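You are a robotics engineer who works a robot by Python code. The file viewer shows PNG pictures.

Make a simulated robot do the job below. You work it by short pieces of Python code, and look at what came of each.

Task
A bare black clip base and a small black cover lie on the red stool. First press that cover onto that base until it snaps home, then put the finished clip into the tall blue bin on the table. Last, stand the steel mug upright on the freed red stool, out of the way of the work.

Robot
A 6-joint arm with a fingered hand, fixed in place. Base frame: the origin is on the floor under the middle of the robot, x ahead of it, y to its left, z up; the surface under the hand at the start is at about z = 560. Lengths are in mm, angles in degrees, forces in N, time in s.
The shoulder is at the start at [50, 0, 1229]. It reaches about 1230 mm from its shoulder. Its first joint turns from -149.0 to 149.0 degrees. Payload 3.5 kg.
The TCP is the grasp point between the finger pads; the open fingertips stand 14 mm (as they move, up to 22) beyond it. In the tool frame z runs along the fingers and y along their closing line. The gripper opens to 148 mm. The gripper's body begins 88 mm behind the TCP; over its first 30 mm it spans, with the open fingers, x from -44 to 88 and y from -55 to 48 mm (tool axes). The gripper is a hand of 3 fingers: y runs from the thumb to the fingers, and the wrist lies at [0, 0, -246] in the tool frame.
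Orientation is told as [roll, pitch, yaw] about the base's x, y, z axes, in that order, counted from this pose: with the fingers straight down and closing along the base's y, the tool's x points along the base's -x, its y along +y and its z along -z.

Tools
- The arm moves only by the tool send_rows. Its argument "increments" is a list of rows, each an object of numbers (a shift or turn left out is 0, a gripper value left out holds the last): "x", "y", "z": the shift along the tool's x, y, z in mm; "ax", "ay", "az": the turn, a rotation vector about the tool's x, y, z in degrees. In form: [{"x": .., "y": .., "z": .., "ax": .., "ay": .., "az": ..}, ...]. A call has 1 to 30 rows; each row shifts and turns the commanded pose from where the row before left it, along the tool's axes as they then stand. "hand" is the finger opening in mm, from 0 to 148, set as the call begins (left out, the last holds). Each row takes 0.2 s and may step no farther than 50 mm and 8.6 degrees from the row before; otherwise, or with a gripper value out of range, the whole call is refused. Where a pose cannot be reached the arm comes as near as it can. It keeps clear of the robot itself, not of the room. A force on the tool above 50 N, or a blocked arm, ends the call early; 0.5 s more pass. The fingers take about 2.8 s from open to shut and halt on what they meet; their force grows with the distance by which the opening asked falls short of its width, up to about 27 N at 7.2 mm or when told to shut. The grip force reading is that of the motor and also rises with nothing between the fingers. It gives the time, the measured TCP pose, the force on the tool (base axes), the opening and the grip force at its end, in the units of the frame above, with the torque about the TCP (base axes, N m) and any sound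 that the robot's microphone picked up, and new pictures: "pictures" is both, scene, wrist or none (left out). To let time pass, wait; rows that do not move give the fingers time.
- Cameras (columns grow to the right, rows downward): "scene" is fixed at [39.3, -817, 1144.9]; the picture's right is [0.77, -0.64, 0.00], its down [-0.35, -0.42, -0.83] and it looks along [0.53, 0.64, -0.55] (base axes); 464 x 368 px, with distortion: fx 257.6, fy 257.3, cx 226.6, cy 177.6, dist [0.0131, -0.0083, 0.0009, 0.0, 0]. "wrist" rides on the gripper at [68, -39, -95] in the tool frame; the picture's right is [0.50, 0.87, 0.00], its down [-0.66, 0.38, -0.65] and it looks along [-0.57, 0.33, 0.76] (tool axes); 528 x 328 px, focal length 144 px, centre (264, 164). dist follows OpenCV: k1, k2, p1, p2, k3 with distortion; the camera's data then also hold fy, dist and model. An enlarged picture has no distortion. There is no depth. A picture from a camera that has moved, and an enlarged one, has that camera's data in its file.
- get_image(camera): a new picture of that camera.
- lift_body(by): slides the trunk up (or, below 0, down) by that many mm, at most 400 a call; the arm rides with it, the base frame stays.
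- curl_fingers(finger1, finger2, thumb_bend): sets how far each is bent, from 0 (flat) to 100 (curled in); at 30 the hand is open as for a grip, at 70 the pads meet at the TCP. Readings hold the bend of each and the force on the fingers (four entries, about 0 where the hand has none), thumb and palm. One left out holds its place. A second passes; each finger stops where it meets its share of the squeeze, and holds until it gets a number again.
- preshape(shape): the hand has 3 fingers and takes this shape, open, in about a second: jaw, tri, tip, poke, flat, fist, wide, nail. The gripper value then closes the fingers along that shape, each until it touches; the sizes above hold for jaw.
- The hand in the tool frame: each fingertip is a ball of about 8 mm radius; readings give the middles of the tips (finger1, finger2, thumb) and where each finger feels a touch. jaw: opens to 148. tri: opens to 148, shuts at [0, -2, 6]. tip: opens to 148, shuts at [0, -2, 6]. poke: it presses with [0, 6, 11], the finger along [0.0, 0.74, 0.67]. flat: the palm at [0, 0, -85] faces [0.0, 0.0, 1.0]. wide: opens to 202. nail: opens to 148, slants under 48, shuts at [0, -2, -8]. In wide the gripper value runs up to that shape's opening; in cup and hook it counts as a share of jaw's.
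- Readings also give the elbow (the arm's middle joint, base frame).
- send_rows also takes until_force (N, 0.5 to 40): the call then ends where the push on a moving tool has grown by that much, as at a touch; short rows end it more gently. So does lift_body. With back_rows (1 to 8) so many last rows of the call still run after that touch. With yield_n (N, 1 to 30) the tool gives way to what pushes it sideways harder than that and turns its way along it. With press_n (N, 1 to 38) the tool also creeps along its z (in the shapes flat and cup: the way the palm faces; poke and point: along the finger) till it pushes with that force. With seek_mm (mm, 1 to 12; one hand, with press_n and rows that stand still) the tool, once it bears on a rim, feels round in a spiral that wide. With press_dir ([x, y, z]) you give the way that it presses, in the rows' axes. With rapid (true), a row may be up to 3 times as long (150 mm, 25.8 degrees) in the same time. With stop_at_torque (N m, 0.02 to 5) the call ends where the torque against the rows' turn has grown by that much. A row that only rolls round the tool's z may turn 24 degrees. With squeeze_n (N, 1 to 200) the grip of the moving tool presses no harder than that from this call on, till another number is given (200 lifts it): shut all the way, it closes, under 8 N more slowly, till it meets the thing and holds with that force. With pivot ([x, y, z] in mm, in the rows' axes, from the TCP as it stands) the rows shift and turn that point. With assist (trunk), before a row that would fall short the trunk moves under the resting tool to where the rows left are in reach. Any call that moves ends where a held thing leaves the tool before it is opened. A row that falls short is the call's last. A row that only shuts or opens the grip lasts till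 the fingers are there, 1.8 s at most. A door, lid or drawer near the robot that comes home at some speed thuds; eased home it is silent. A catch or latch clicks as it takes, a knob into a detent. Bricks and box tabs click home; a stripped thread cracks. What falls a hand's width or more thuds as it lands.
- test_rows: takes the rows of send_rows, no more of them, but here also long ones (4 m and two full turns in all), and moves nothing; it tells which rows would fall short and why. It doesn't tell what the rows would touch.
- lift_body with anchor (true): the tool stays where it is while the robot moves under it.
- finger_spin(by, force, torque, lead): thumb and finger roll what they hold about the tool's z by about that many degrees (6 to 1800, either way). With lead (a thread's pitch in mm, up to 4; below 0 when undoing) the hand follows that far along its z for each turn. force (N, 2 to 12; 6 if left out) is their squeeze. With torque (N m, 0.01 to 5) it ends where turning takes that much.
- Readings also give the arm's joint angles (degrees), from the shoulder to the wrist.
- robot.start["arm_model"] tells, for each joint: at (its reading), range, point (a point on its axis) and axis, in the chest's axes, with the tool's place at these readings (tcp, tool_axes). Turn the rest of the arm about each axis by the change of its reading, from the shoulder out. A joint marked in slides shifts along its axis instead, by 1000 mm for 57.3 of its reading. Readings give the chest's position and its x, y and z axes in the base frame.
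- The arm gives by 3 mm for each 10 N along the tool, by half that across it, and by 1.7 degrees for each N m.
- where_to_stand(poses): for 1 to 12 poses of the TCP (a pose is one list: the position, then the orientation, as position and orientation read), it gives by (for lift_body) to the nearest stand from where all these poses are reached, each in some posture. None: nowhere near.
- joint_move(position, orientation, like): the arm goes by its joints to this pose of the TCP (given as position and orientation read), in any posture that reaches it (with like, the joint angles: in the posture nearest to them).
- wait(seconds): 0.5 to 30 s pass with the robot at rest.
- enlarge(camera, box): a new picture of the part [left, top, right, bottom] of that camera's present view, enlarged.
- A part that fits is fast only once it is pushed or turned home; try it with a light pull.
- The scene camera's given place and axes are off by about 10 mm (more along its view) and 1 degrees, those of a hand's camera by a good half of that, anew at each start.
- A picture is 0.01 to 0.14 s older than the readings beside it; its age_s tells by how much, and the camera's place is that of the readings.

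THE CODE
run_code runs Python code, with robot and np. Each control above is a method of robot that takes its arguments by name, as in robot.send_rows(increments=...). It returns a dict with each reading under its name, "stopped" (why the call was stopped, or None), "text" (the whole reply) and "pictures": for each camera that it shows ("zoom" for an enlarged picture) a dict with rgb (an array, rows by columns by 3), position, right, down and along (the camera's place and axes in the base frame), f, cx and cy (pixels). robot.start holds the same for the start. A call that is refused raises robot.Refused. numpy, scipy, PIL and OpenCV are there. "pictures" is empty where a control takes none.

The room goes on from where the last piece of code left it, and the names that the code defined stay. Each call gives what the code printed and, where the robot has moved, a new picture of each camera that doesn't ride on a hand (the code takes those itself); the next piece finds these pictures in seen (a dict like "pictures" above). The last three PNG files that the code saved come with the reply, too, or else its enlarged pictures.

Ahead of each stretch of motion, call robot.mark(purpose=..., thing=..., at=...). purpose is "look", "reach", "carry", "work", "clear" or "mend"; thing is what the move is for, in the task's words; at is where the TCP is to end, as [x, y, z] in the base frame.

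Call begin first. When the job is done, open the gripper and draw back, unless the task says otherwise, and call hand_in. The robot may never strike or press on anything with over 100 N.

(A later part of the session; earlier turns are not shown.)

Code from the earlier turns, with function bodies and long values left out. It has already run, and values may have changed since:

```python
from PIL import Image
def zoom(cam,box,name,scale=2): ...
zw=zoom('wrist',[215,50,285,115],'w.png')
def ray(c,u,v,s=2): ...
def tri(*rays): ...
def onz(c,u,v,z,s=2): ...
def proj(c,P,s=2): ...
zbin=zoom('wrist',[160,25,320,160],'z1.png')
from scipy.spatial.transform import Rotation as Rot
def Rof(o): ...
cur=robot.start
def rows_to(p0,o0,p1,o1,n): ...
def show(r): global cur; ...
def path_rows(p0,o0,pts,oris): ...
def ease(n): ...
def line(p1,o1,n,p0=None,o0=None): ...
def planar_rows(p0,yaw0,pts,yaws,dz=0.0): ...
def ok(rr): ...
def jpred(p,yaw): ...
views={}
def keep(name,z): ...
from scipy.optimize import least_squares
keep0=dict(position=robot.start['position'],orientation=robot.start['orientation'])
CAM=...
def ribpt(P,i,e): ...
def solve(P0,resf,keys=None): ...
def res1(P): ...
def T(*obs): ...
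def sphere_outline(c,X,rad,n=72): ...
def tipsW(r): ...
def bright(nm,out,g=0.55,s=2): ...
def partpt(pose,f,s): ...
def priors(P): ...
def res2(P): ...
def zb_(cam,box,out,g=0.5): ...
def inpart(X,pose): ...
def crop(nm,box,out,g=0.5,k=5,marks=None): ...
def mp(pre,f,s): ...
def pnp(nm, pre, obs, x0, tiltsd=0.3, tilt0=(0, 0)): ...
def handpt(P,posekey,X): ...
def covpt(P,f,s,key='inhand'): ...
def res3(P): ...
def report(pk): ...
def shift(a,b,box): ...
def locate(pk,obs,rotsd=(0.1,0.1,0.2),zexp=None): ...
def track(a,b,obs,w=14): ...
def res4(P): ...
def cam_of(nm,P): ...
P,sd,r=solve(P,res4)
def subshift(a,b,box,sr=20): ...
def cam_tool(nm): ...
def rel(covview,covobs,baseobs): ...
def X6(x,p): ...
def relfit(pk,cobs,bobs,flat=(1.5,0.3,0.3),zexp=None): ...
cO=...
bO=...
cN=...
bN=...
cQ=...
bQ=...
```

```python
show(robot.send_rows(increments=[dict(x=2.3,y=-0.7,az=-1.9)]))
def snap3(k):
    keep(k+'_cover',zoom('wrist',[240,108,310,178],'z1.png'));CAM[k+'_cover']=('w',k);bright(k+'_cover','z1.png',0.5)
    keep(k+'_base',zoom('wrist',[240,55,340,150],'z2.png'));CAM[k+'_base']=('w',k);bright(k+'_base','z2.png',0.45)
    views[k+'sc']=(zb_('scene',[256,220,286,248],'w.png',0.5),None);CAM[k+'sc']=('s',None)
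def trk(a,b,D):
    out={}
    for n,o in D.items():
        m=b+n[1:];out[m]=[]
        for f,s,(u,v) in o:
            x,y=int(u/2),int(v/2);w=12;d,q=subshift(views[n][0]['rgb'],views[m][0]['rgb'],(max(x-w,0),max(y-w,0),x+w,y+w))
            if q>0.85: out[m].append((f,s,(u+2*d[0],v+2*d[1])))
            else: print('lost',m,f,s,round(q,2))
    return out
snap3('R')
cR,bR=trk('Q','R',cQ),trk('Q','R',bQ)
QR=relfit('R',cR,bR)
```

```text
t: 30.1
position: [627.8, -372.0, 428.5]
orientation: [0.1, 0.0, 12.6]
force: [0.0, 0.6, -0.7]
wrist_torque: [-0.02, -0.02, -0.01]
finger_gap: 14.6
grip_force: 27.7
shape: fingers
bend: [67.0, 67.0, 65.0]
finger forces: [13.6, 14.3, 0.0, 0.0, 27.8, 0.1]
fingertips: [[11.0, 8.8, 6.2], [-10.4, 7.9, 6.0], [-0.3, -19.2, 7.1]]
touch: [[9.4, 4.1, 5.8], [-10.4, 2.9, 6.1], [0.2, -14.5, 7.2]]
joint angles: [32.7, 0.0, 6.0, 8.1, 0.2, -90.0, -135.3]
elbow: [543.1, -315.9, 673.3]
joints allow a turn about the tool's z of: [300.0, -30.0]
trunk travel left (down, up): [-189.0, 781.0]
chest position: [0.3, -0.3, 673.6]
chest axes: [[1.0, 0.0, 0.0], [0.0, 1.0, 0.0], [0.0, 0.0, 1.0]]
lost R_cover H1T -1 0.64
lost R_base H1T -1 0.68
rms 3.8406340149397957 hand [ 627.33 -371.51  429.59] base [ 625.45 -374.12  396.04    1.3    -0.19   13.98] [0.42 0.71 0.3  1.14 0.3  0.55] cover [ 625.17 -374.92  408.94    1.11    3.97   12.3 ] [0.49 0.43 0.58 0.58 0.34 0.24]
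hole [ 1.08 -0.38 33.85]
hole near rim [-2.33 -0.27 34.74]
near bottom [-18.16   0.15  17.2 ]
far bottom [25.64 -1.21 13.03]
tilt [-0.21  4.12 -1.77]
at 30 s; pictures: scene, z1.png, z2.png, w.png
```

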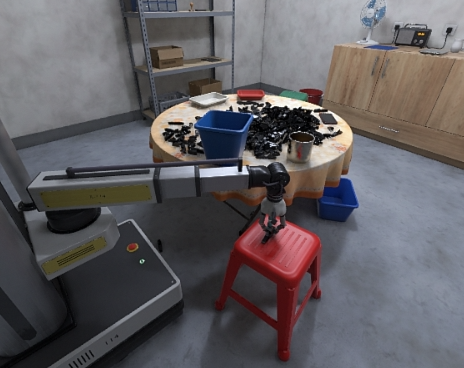

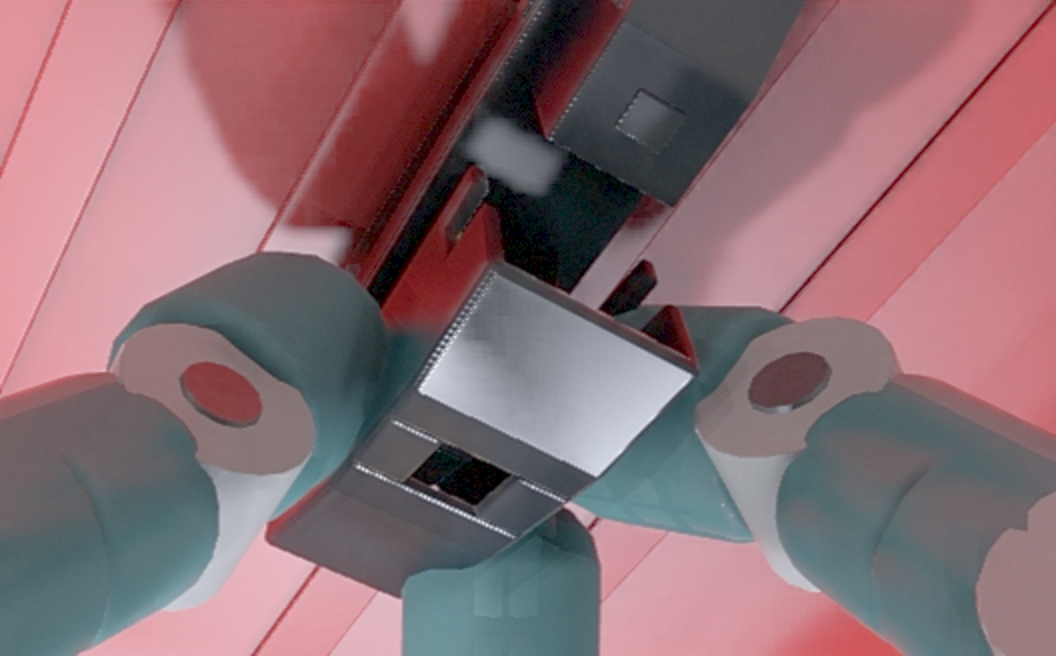

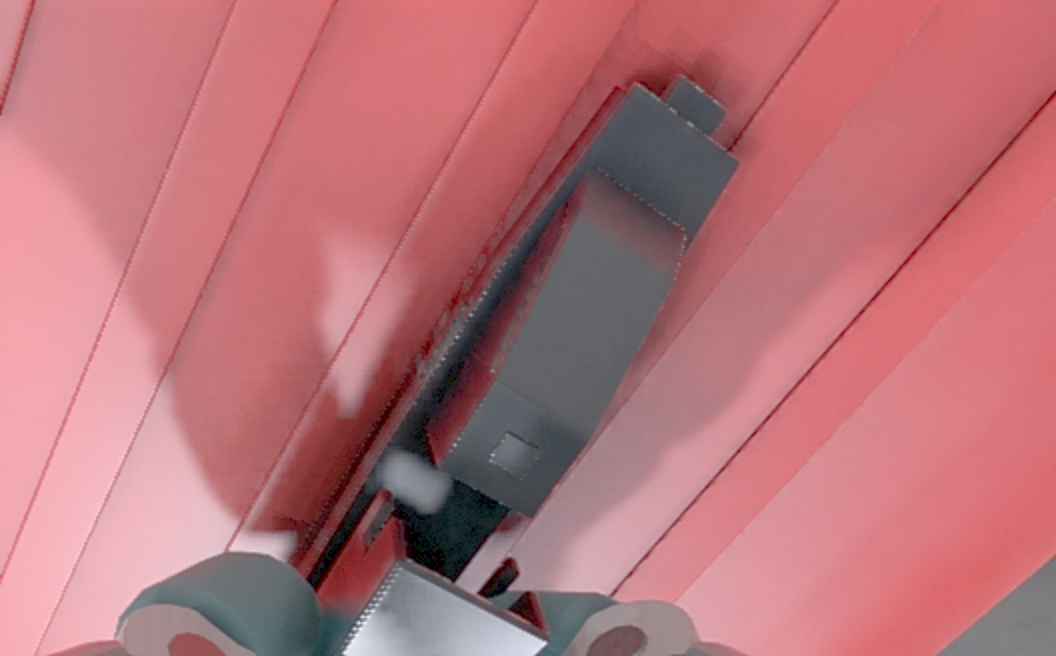

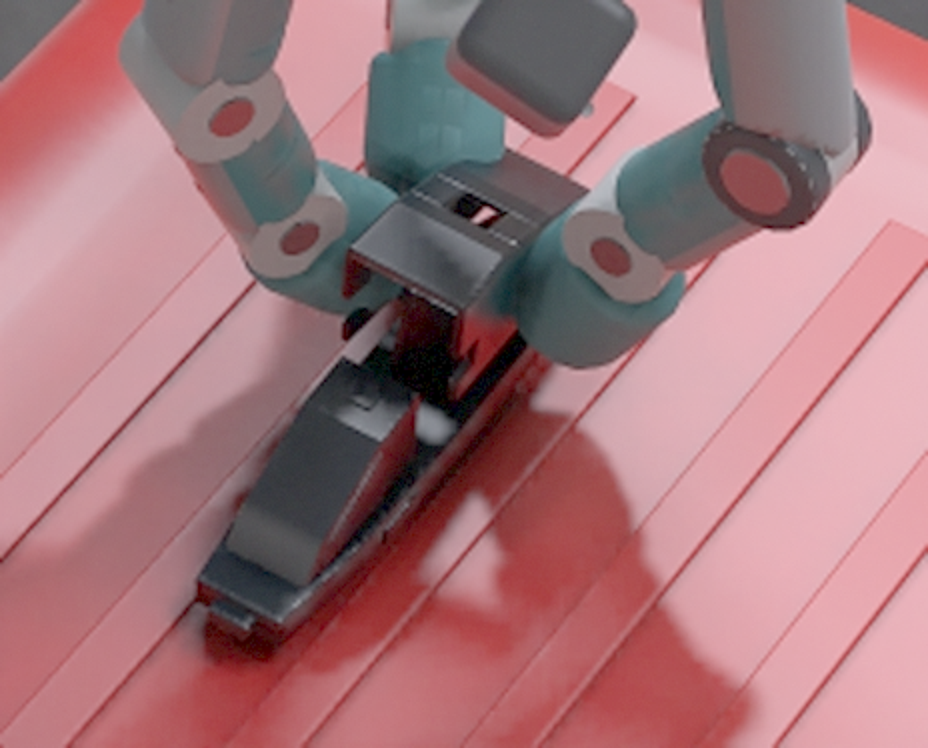

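```python
cR={'R_cover':cQ['Q_cover'],'Rsc':[('N',1,(349,249)),('N',-1,(462,311)),('K1',1,(400,198)),('K1',-1,(504,251)),('F',1,(511,150))]}
bR={'R_cover':[('H1T',-1,(548,138)),('H1T',1,(674,210)),('H1N',1,(755,103))],'R_base':[('E1',-1,(636,83)),('E1',1,(739,160)),('H1T',-1,(439,469)),('H1T',1,(532,519)),('H1N',-1,(493,380)),('H1N',1,(590,439))],'Rsc':bQ['Qsc']}
QR=relfit('R',cR,bR,flat=(0.4,0.2,0.2))
QQ=relfit('Q',cQ,bQ,flat=(0.4,0.2,0.2))
```

```text
rms 0.9859860605794969 hand [ 627.32 -370.68  428.27] base [ 626.05 -374.72  396.22    0.07   -0.06   13.31] [0.27 0.29 0.2  0.37 0.19 0.25] cover [ 624.43 -374.71  408.8     1.35    4.33   12.47] [0.38 0.36 0.47 0.54 0.29 0.26]
hole [ 0.04 -0.09 33.52]
hole near rim [-3.37 -0.05 34.42]
near bottom [-19.28   0.6   16.95]
far bottom [24.51 -0.03 12.59]
tilt [ 1.28  4.39 -0.85]
rms 0.9092589097411315 hand [ 629.09 -370.1   427.24] base [ 626.   -375.12  396.22   -0.13   -0.04   12.95] [0.27 0.28 0.2  0.38 0.19 0.24] cover [ 626.24 -374.    407.58    1.18    4.14   10.78] [0.38 0.36 0.47 0.56 0.3  0.25]
hole [ 2.01  0.48 32.3 ]
hole near rim [-1.41  0.59 33.19]
near bottom [-17.23   1.62  15.67]
far bottom [26.55 -0.01 11.46]
tilt [ 1.31  4.18 -2.15]
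at 30 s; pictures: none, as the robot has not moved
```

```python
robot.mark(purpose='work',thing='press the cover onto the clip base',at=[627.5,-371,421])
show(robot.lift_body(by=-11,until_force=8))
snap3('T')
```

```text
t: 31.3
position: [627.3, -371.7, 422.3]
orientation: [0.0, -0.2, 12.4]
force: [0.0, 0.1, 4.3]
wrist_torque: [-0.04, -0.07, 0.01]
finger_gap: 14.6
grip_force: 28.4
shape: fingers
bend: [67.0, 68.0, 65.0]
finger forces: [13.3, 15.2, 0.0, 0.1, 28.6, 0.1]
fingertips: [[11.0, 8.8, 6.2], [-10.4, 7.9, 6.0], [-0.3, -19.2, 7.1]]
touch: [[10.6, 3.7, 6.9], [-9.1, 2.6, 6.2], [0.2, -15.2, 7.0]]
joint angles: [32.7, 0.0, 6.0, 8.1, 0.1, -89.8, -135.3]
elbow: [541.5, -315.1, 667.0]
trunk travel left (down, up): [-183.0, 787.0]
chest position: [0.4, -0.1, 668.1]
chest axes: [[1.0, 0.0, 0.0002], [0.0, 1.0, -0.0001], [-0.0002, 0.0001, 1.0]]
heard: snap
stopped: the force on the tool changed by as much as was asked; the commanded pose is now the measured one
at 31 s; pictures: scene, z1.png, z2.png, w.png
```

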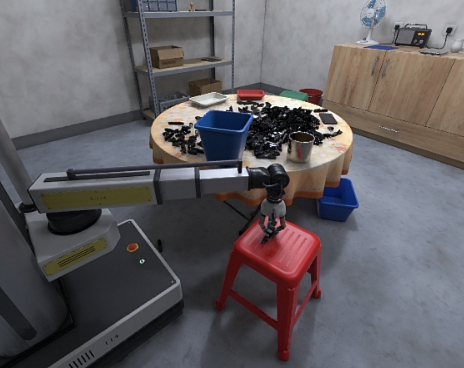

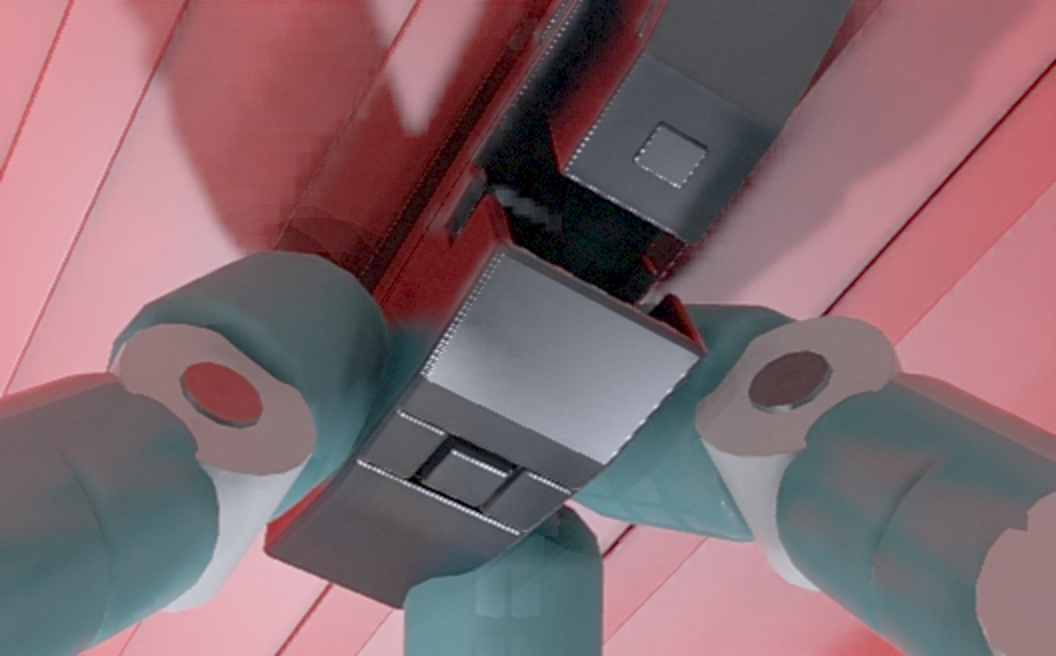

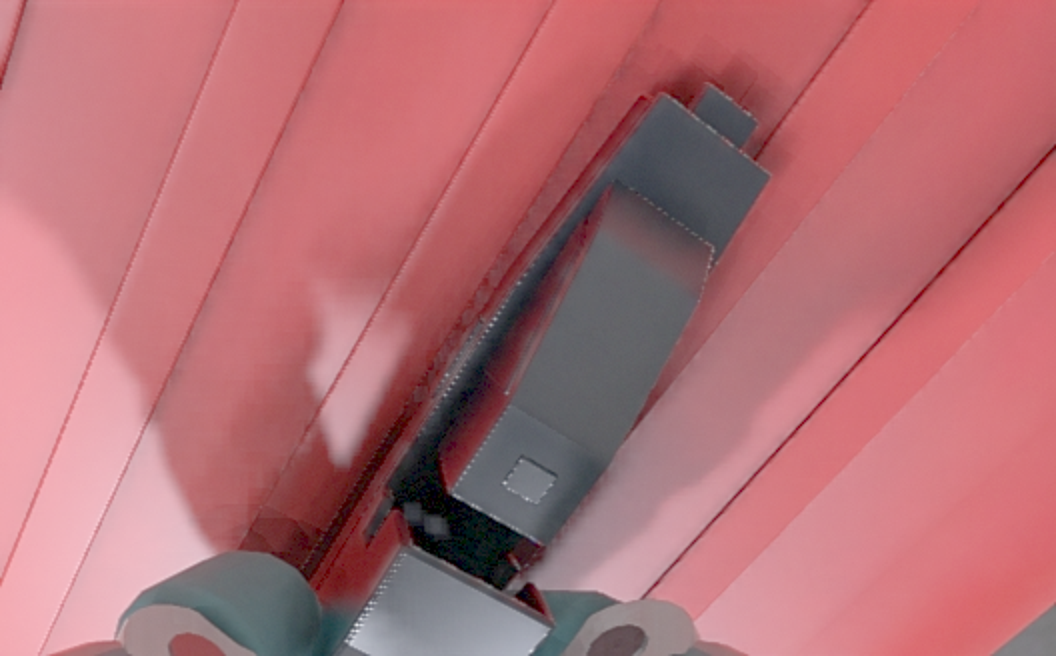

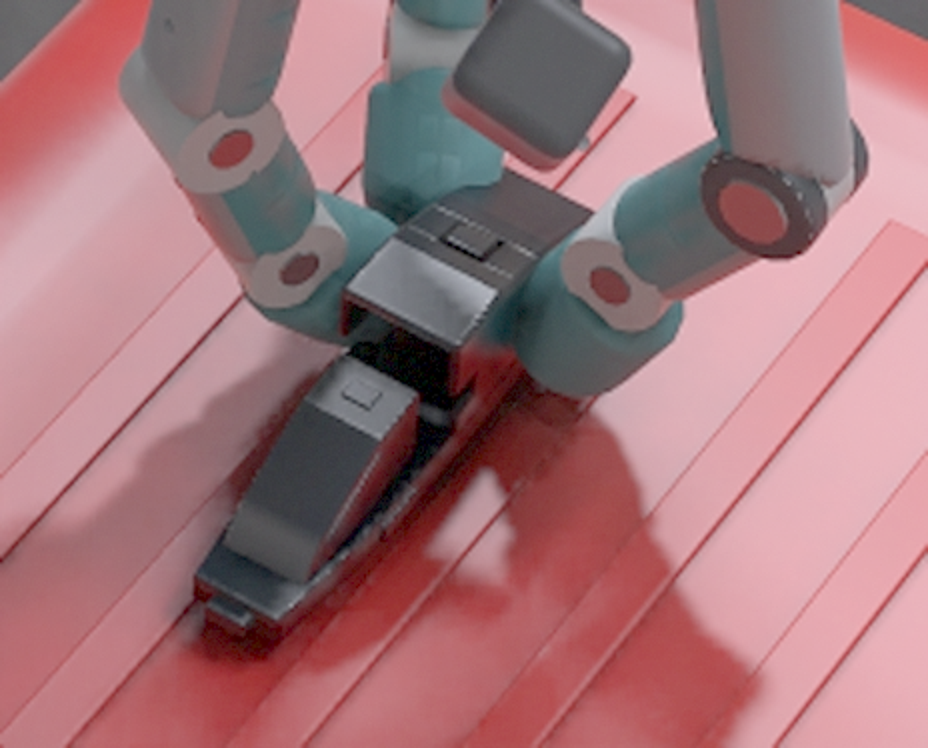

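```python
views['S0_bin']=(zbin,keep0);CAM['S0_bin']=('w','S0')
views['S0_binz']=(zw,keep0);CAM['S0_binz']=('w','S0')
edges={'w':{'near':[(310,96),(520,83),(715,69)],'left':[(787,140),(777,330),(765,520)],'far':[(440,584),(570,578),(700,571)],'right':[(246,185),(310,365),(373,540)]},
       's':{'near':[(200,262),(400,287),(580,310)],'right':[(668,275),(705,220),(735,175)],'far':[(380,100),(540,117),(690,134)],'left':[(175,230),(235,173),(300,113)]}}
def binres(x):
    cx,cy,z,h,a,b=x;h=np.radians(h);u=np.array([np.cos(h),np.sin(h),0]);v=np.array([-np.sin(h),np.cos(h),0]);r=[]
    for k,n in(('w','S0_bin'),('s','sc_bin')):
        c=cam_of(n,P)
        for e,pp in edges[k].items():
            for p in pp:
                d=onz(c,*p,z)-np.array([cx,cy,z])
                r.append({'near':d@u+a,'far':d@u-a,'left':d@v-b,'right':d@v+b}[e])
    return r
rb=least_squares(binres,[700,0,750,30,100,100]);print(rb.x,np.abs(rb.fun).max())
c=cam_of('sc_bin',P)
for zt in (550,560,570): print(zt,[onz(c,*p,zt) for p in ((290,632),(420,655),(570,668),(640,560))])
c=cam_of('S0_binz',P)
for zt in (563,):
    for nm,p in dict(near1=(340,80),near2=(660,60),left1=(740,160),left2=(746,490),far1=(660,567),far2=(430,577),right1=(268,160),right2=(320,480)).items(): print(nm,onz(c,*p,zt))
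    for p in ((340,165),(385,520),(500,128),(537,492),(668,180),(688,526)): print('clip',onz(c,*p,zt+6))
zb_('scene',[240,150,310,250],'w.png',0.7);
zb_('scene',[185,100,265,175],'z2.png',0.7);
```

```text
[691.6  -13.11 745.11  33.04 102.74 103.76] 3.1278742038378056
550 [array([607.98,  11.44, 550.  ]), array([641.02, -42.17, 550.  ]), array([685.5 , -93.61, 550.  ]), array([775.91, -41.41, 550.  ])]
560 [array([598.44,  -2.33, 560.  ]), array([630.92, -55.05, 560.  ]), array([ 674.67, -105.63,  560.  ]), array([763.58, -54.31, 560.  ])]
570 [array([588.89, -16.1 , 570.  ]), array([620.83, -67.93, 570.  ]), array([ 663.83, -117.66,  570.  ]), array([751.24, -67.2 , 570.  ])]
near1 [655.83 -87.32 563.  ]
near2 [606.27 -10.71 563.  ]
left1 [614.93  21.32 563.  ]
left2 [692.14  71.71 563.  ]
far1 [728.58  59.33 563.  ]
far2 [771.54  -8.38 563.  ]
right1 [684.19 -98.57 563.  ]
right2 [760.47 -53.14 563.  ]
clip [673.59 -79.26 569.  ]
clip [759.38 -29.38 569.  ]
clip [642.37 -42.87 569.  ]
clip [725.91  10.79 569.  ]
clip [629.1    5.06 569.  ]
clip [710.27  59.71 569.  ]
at 31 s; pictures: w.png, z2.png
```

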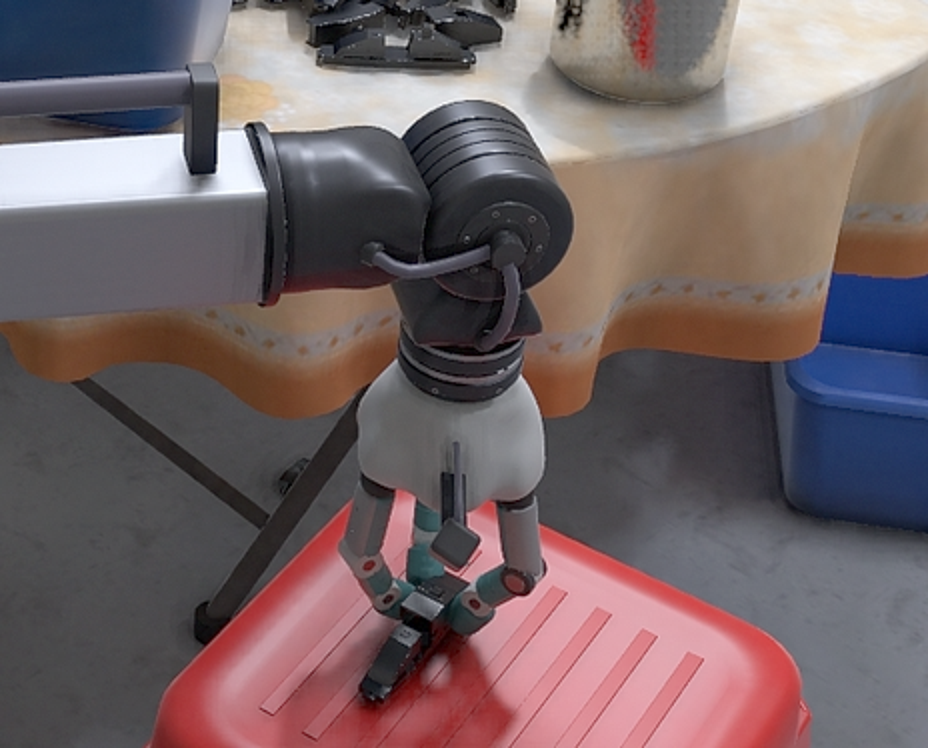

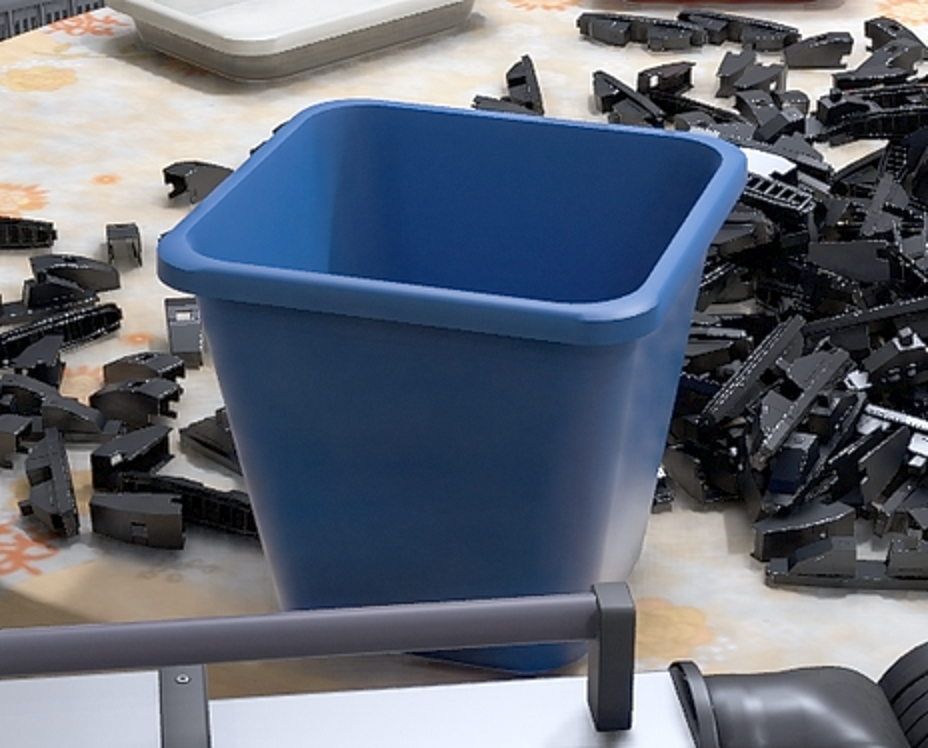

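```python
robot.mark(purpose='carry',thing='finished clip',at=[696,-20,615])
show(robot.lift_body(by=378))
keep('U_all',zoom('wrist',[225,70,345,185],'z1.png'));CAM['U_all']=('w','U');bright('U_all','z1.png',0.55)
c=cam_of('sc_base',P)
s0=robot.get_image(camera='scene')['pictures']['scene']
uv=np.array(proj(s0,np.array(cur['position'])+[-15,0,-5],1));print(uv)
zb_('scene',[int(uv[0]-28),int(uv[1]-26),int(uv[0]+28),int(uv[1]+20)],'z2.png',0.55);
w=robot.get_image(camera='wrist')['pictures']['wrist']
Image.fromarray(w['rgb']).resize((1056,656),Image.LANCZOS).save('w.png')
```

```text
t: 36.0
position: [626.9, -371.5, 801.2]
orientation: [0.0, 0.0, 12.5]
force: [-0.4, -0.5, 0.1]
wrist_torque: [0.0, 0.02, -0.04]
finger_gap: 14.6
grip_force: 27.6
shape: fingers
bend: [67.0, 68.0, 65.0]
finger forces: [13.3, 14.3, 0.1, 0.1, 27.7, 0.1]
fingertips: [[11.0, 8.8, 6.2], [-10.4, 7.9, 6.0], [-0.3, -19.2, 7.1]]
touch: [[9.7, 4.3, 6.0], [-9.5, 2.6, 6.0], [0.2, -15.2, 6.6]]
joint angles: [32.8, 0.0, 6.0, 8.1, 0.2, -90.0, -135.3]
elbow: [542.7, -316.1, 1048.9]
trunk travel left (down, up): [-561.0, 409.0]
chest position: [0.1, 0.2, 1046.3]
chest axes: [[1.0, 0.0, 0.0], [0.0, 1.0, 0.0], [0.0, 0.0, 1.0]]
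[277.15 144.15]
at 36 s; pictures: scene, z1.png, z2.png, w.png
```

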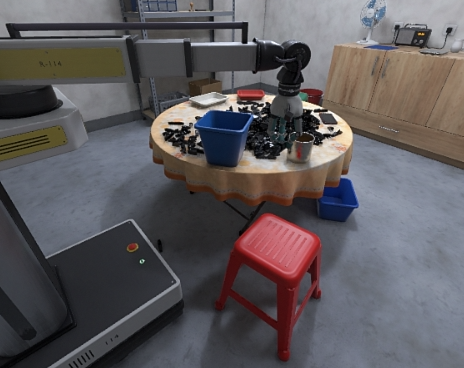

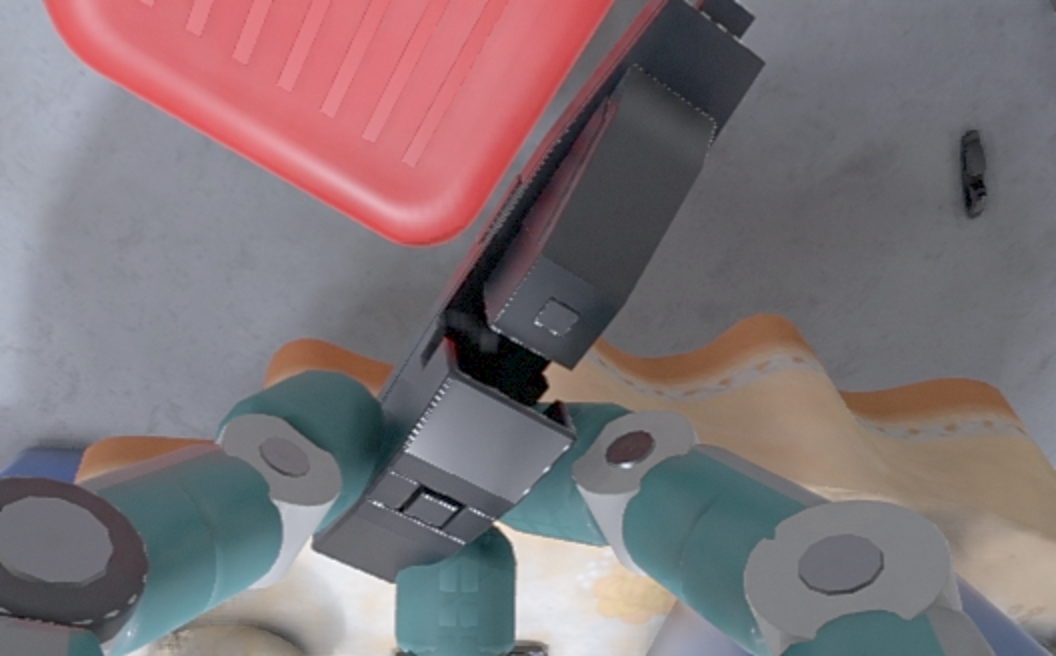

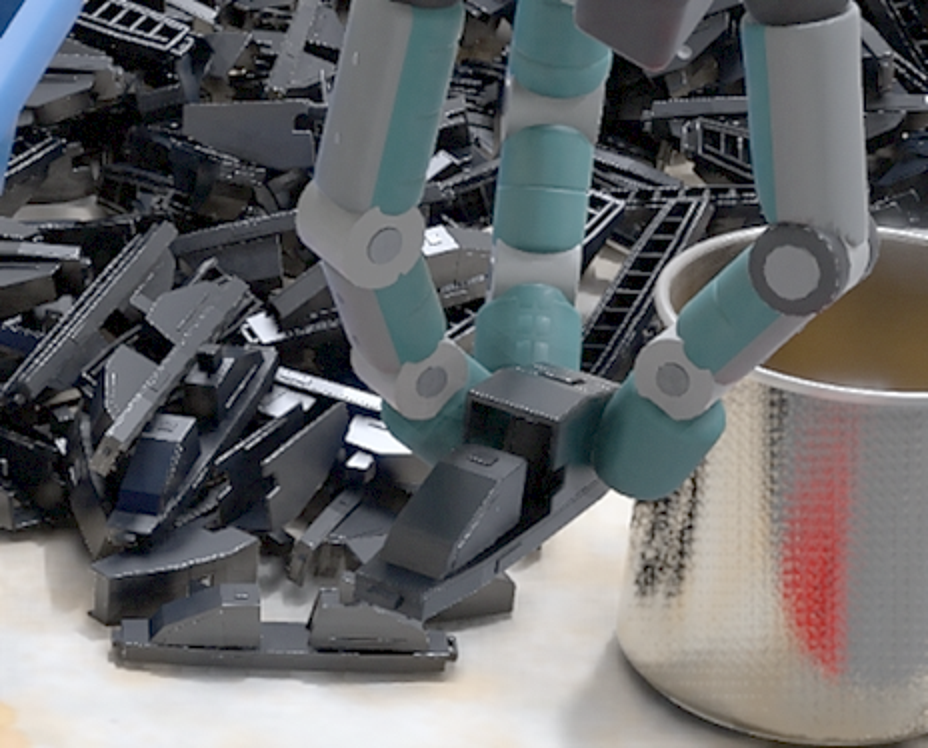

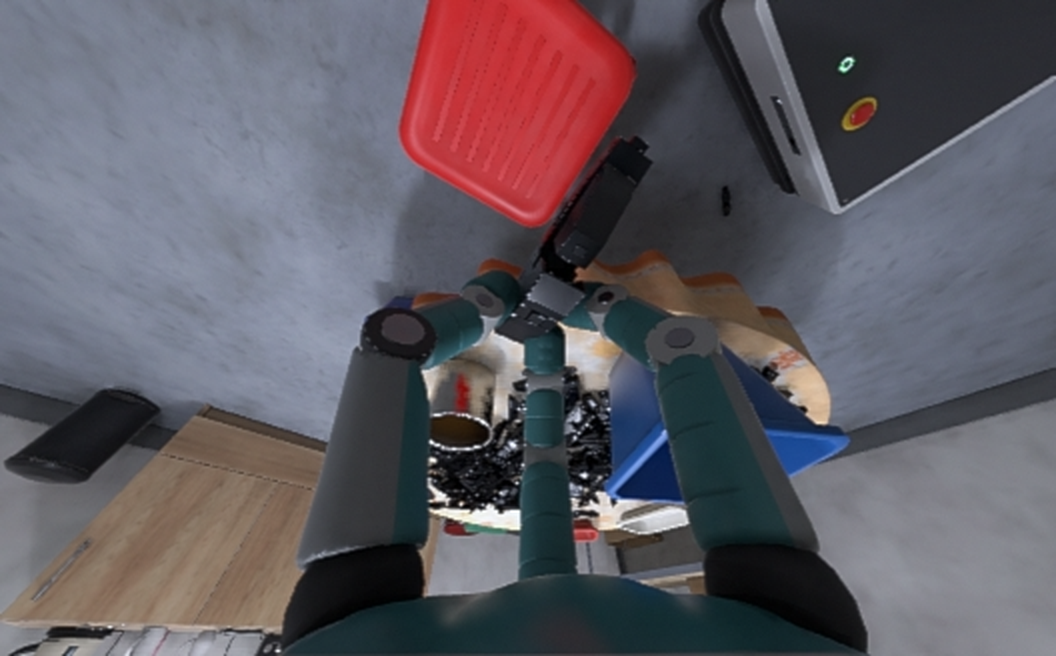

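```python
keep('U_mug',zoom('wrist',[200,172,264,232],'z2.png'));CAM['U_mug']=('w','U')
show(robot.joint_move(position=[696,-20,801],orientation=[0,0,-42],like=jpred([696,-20],-42)))
keep('V_bin',zoom('wrist',[150,10,400,250],'z1.png'));CAM['V_bin']=('w','V');bright('V_bin','z1.png',0.6)
zb_('scene',[180,70,275,175],'w.png',0.7);
```

```text
t: 38.5
position: [695.5, -19.1, 800.4]
orientation: [-0.1, -0.2, -42.2]
force: [0.3, 0.5, -1.0]
wrist_torque: [0.0, -0.01, -0.01]
finger_gap: 14.6
grip_force: 27.7
shape: fingers
bend: [67.0, 68.0, 65.0]
finger forces: [13.3, 14.3, 0.0, 0.1, 27.7, 0.0]
fingertips: [[11.0, 8.8, 6.2], [-10.4, 7.9, 6.0], [-0.3, -19.2, 7.1]]
touch: [[10.4, 3.3, 5.7], [-10.2, 3.6, 6.3], [-0.6, -15.1, 6.9]]
joint angles: [1.6, 0.0, 5.0, 6.8, -0.2, -89.9, -49.5]
elbow: [594.7, -16.2, 1045.4]
trunk travel left (down, up): [-561.0, 409.0]
chest position: [0.1, 0.3, 1046.0]
chest axes: [[1.0, 0.0, 0.0], [0.0, 1.0, -0.0001], [0.0, 0.0001, 1.0]]
at 38 s; pictures: scene, z2.png, z1.png, w.png
```

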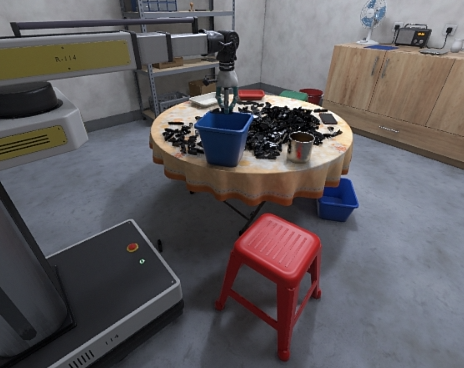

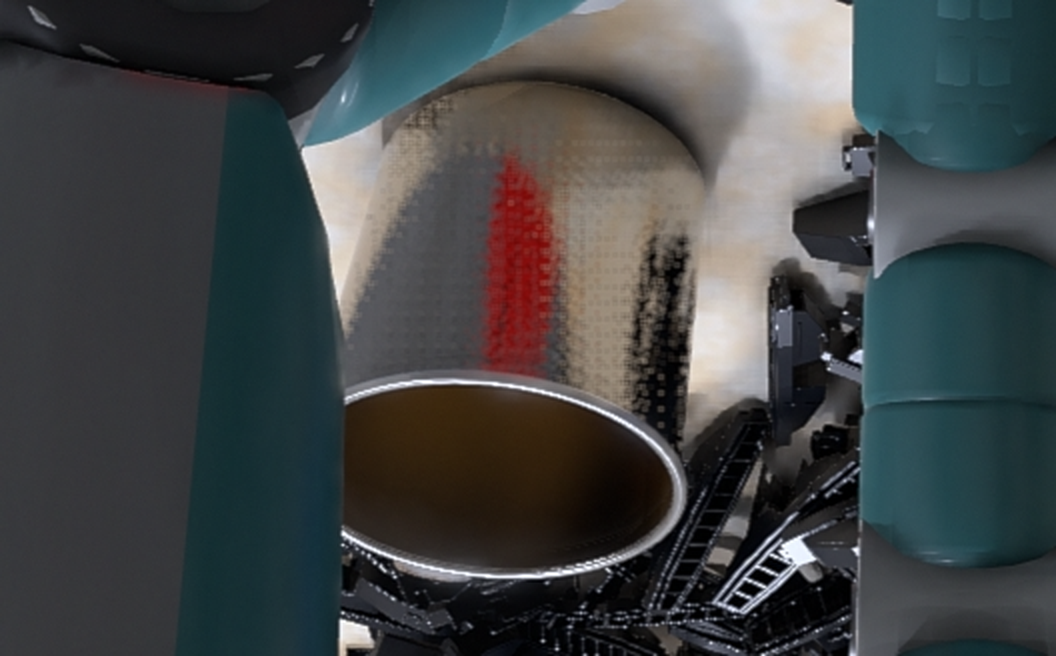

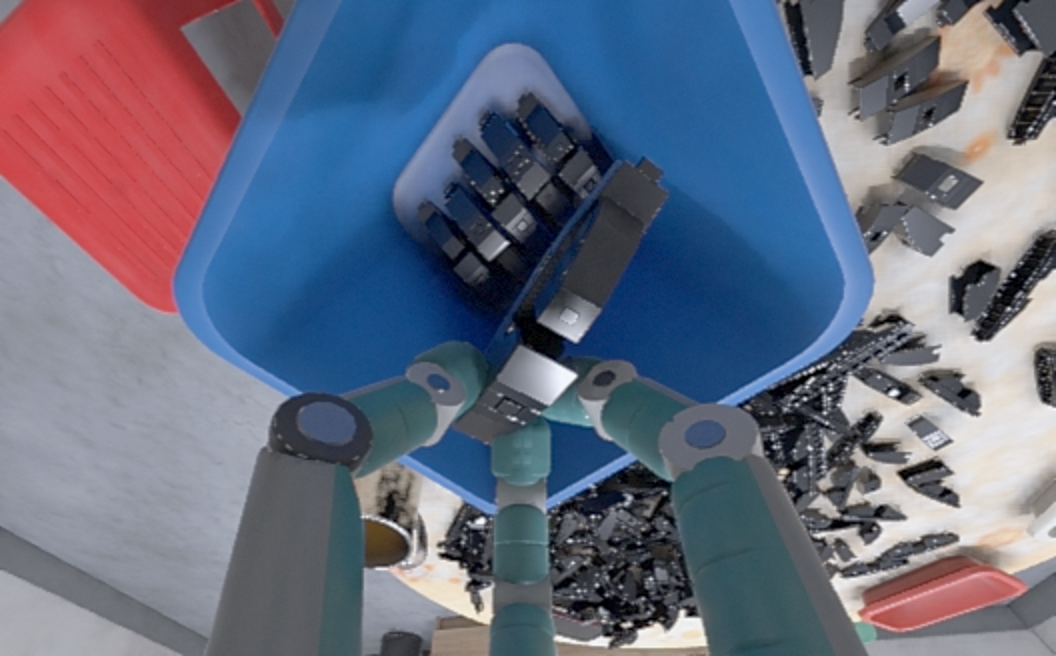

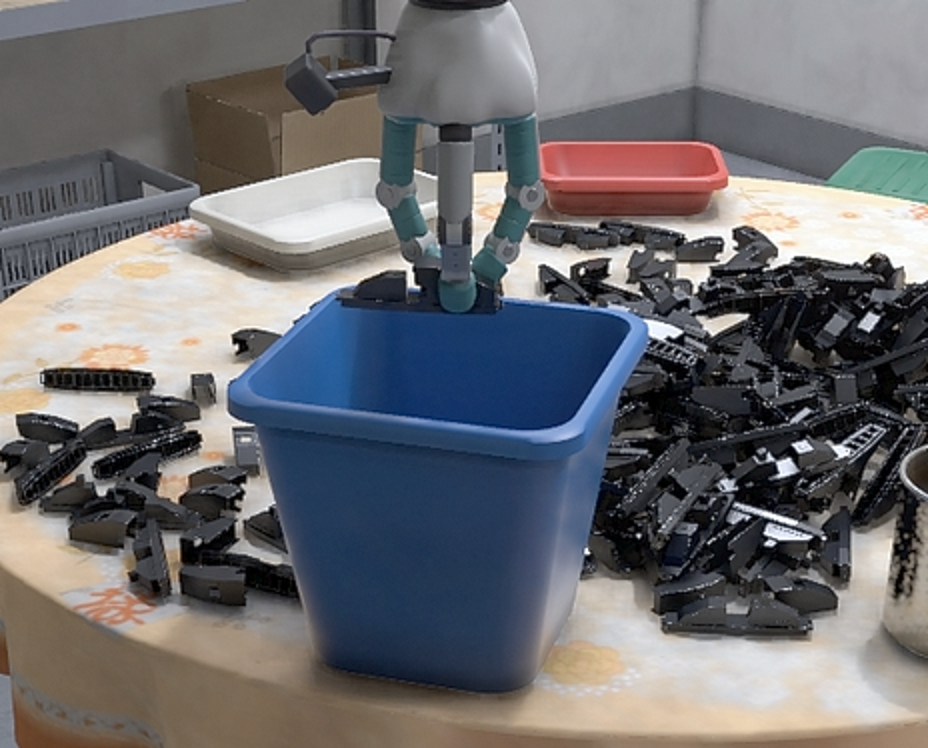

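```python
c=cam_of('V_bin',P);h=np.radians(33.04);ub=np.array([np.cos(h),np.sin(h),0]);vb=np.array([-np.sin(h),np.cos(h),0])
tcp=np.array(cur['position'])
def bf(X): d=X-tcp; return np.array([d@ub,d@vb])
for nm,p in dict(near_in1=(322,10),near_in2=(215,255),near_out=(240,125),left_in1=(735,10),left_in2=(835,250),left_out=(830,165),right_in=(240,345),right_in2=(440,467),far_in=(790,355),far_in2=(580,470),right_out=(240,367),far_out=(800,370)).items():
    print(nm,bf(onz(c,*p,745)))
for nm,p in dict(fl_near1=(485,58),fl_near2=(400,175),fl_left=(545,65),fl_left2=(585,120),fl_right=(402,228)).items(): print(nm,bf(onz(c,*p,565)))
# heights of the clips inside, from two views
print(T(('V_bin',(517,223)),('S0_binz',(519,405))),T(('V_bin',(588,184)),('S0_binz',(683,447))),T(('V_bin',(526,94)),('S0_binz',(668,180))),T(('V_bin',(424,203)),('S0_binz',(340,165))))
keep('V_in',zoom('wrist',[215,20,310,125],'z1.png'));CAM['V_in']=('w','V');bright('V_in','z1.png',0.55)
keep('V_mug',zoom('wrist',[185,172,245,228],'z2.png'));CAM['V_mug']=('w','V');bright('V_mug','z2.png',0.7)
```

```text
near_in1 [-99.15  28.27]
near_in2 [-96.21 -55.19]
near_out [-104.71  -10.72]
left_in1 [-23.53 103.49]
left_in2 [ 61.04 103.29]
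left_out [ 31.28 110.16]
right_in [-75.17 -86.35]
right_in2 [ 33.62 -86.58]
far_in [95.69 76.  ]
far_in2 [ 90.73 -33.66]
right_out [-70.79 -97.57]
far_out [107.06  76.33]
fl_near1 [-69.03  51.61]
fl_near2 [-69.82 -35.48]
fl_left [-40.66  75.36]
fl_left2 [-1.44 76.4 ]
fl_right [-48.1  -63.39]
(array([681.47, -10.17, 656.76]), [0.7134682781669855, 0.713468278167013]) (array([709.54,  58.15, 479.81]), [1.0546201062040643, 1.0546201062040002]) (array([632.99,   8.76, 531.28]), [1.1556759672537735, 1.1556759672537351]) (array([682.28, -83.29, 529.77]), [0.8912459400892313, 0.8912459400893239])
at 38 s; pictures: z1.png, z2.png
```

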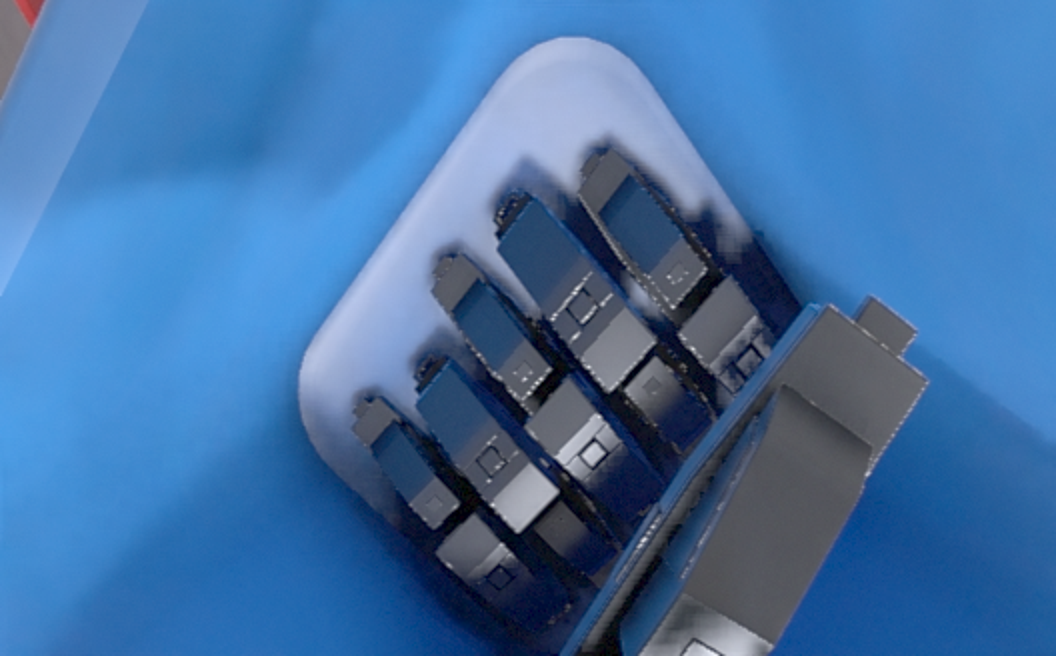

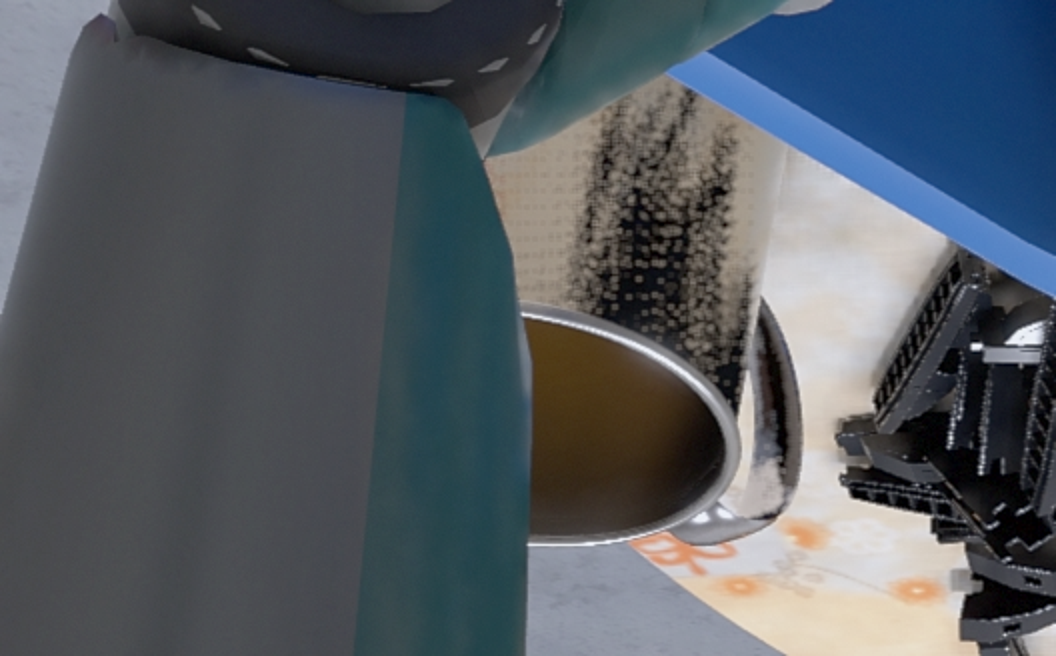

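```python
show(robot.lift_body(by=-150))
keep('W_in',zoom('wrist',[200,20,360,180],'z1.png'));CAM['W_in']=('w','W');bright('W_in','z1.png',0.55)
zb_('scene',[185,85,265,170],'w.png',0.7);
```

```text
t: 40.5
position: [696.5, -20.6, 649.1]
orientation: [0.0, -0.2, -42.1]
force: [-0.8, -0.6, -0.6]
wrist_torque: [-0.04, 0.0, 0.02]
finger_gap: 14.6
grip_force: 27.6
shape: fingers
bend: [67.0, 68.0, 65.0]
finger forces: [13.2, 14.4, 0.0, 0.1, 27.6, 0.1]
fingertips: [[11.0, 8.8, 6.2], [-10.4, 7.9, 6.0], [-0.3, -19.2, 7.1]]
touch: [[10.5, 3.9, 5.7], [-10.1, 2.5, 6.0], [-0.4, -14.6, 6.5]]
joint angles: [1.8, 0.0, 4.9, 6.8, -0.1, -89.9, -49.7]
elbow: [591.2, -19.0, 892.8]
trunk travel left (down, up): [-411.0, 559.0]
chest position: [-0.7, -0.5, 894.5]
chest axes: [[1.0, 0.0, -0.0001], [0.0, 1.0, -0.0001], [0.0001, 0.0001, 1.0]]
at 41 s; pictures: scene, z1.png, w.png
```

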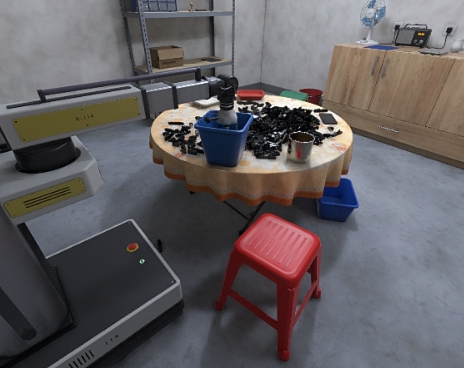

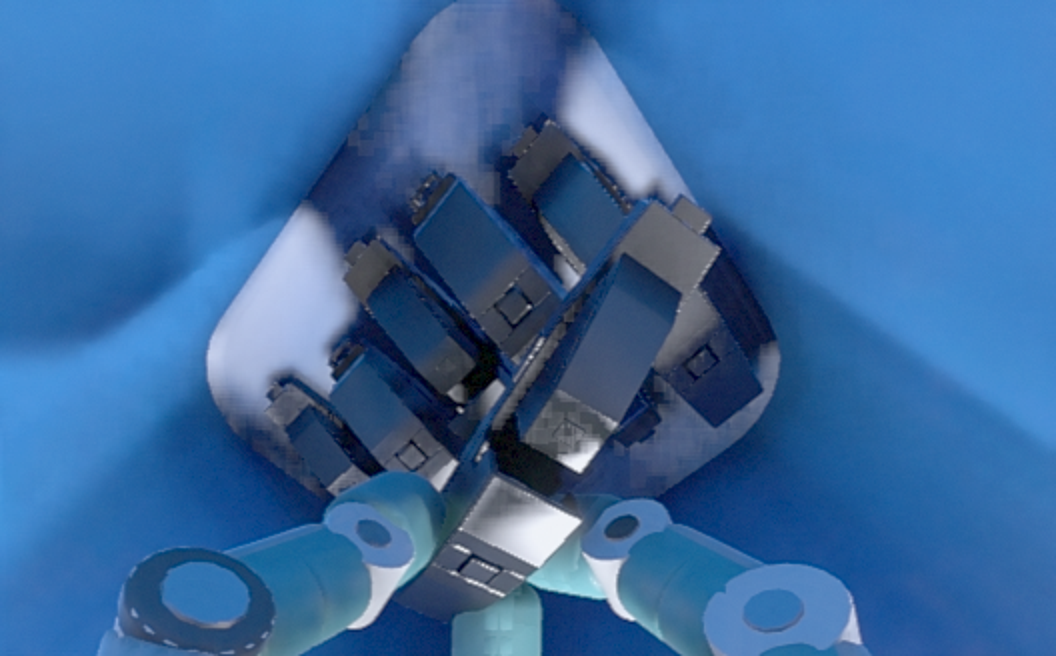

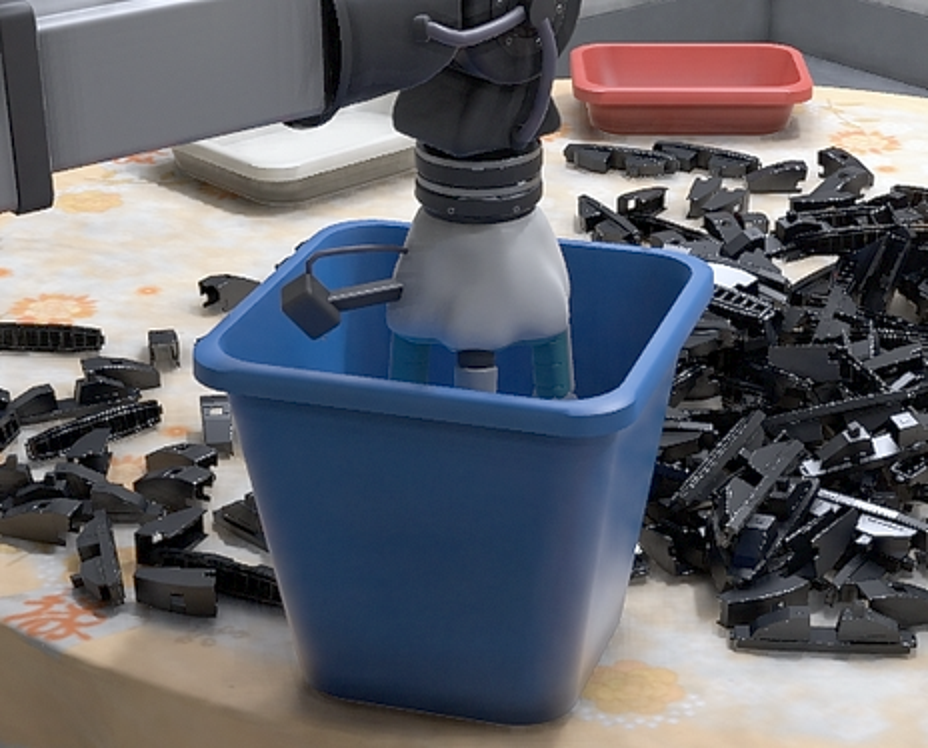

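```python
for a,b in (((583,306),(513,305)),((491,460),(411,455)),((747,362),(701,361))): print(T(('V_in',a),('W_in',b)))
show(robot.lift_body(by=-44,until_force=2))
keep('X_in',zoom('wrist',[200,40,360,200],'z1.png'));CAM['X_in']=('w','X');bright('X_in','z1.png',0.55)
zb_('scene',[185,85,265,170],'w.png',0.7);
```

```text
(array([662.09,  -4.88, 593.27]), [1.3687003375123077, 1.3687003375122944])
(array([695.57, -39.29, 591.77]), [0.7635897750065104, 0.7635897750066164])
(array([688.16,  41.13, 584.1 ]), [1.1070846386655369, 1.1070846386652613])
t: 43.4
position: [695.6, -20.8, 615.7]
orientation: [0.0, -0.2, -42.1]
force: [-0.1, 0.2, 2.1]
wrist_torque: [-0.03, -0.03, -0.03]
finger_gap: 14.6
grip_force: 28.1
shape: fingers
bend: [67.0, 68.0, 65.0]
finger forces: [13.1, 15.1, 0.0, 0.0, 28.0, 0.0]
fingertips: [[11.0, 8.8, 6.2], [-8.5, 7.9, 6.3], [-0.3, -19.2, 7.1]]
touch: [[9.7, 4.1, 6.3], [-9.6, 3.0, 5.8], [-0.3, -15.2, 7.2]]
joint angles: [1.7, 0.0, 5.0, 6.8, -0.2, -89.8, -49.6]
elbow: [596.0, -15.6, 859.8]
trunk travel left (down, up): [-376.0, 594.0]
chest position: [-0.3, 0.2, 860.7]
chest axes: [[1.0, 0.0, 0.0001], [0.0, 1.0, 0.0], [-0.0001, 0.0, 1.0]]
stopped: the force on the tool changed by as much as was asked; the commanded pose is now the measured one
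at 44 s; pictures: scene, z1.png, w.png
```

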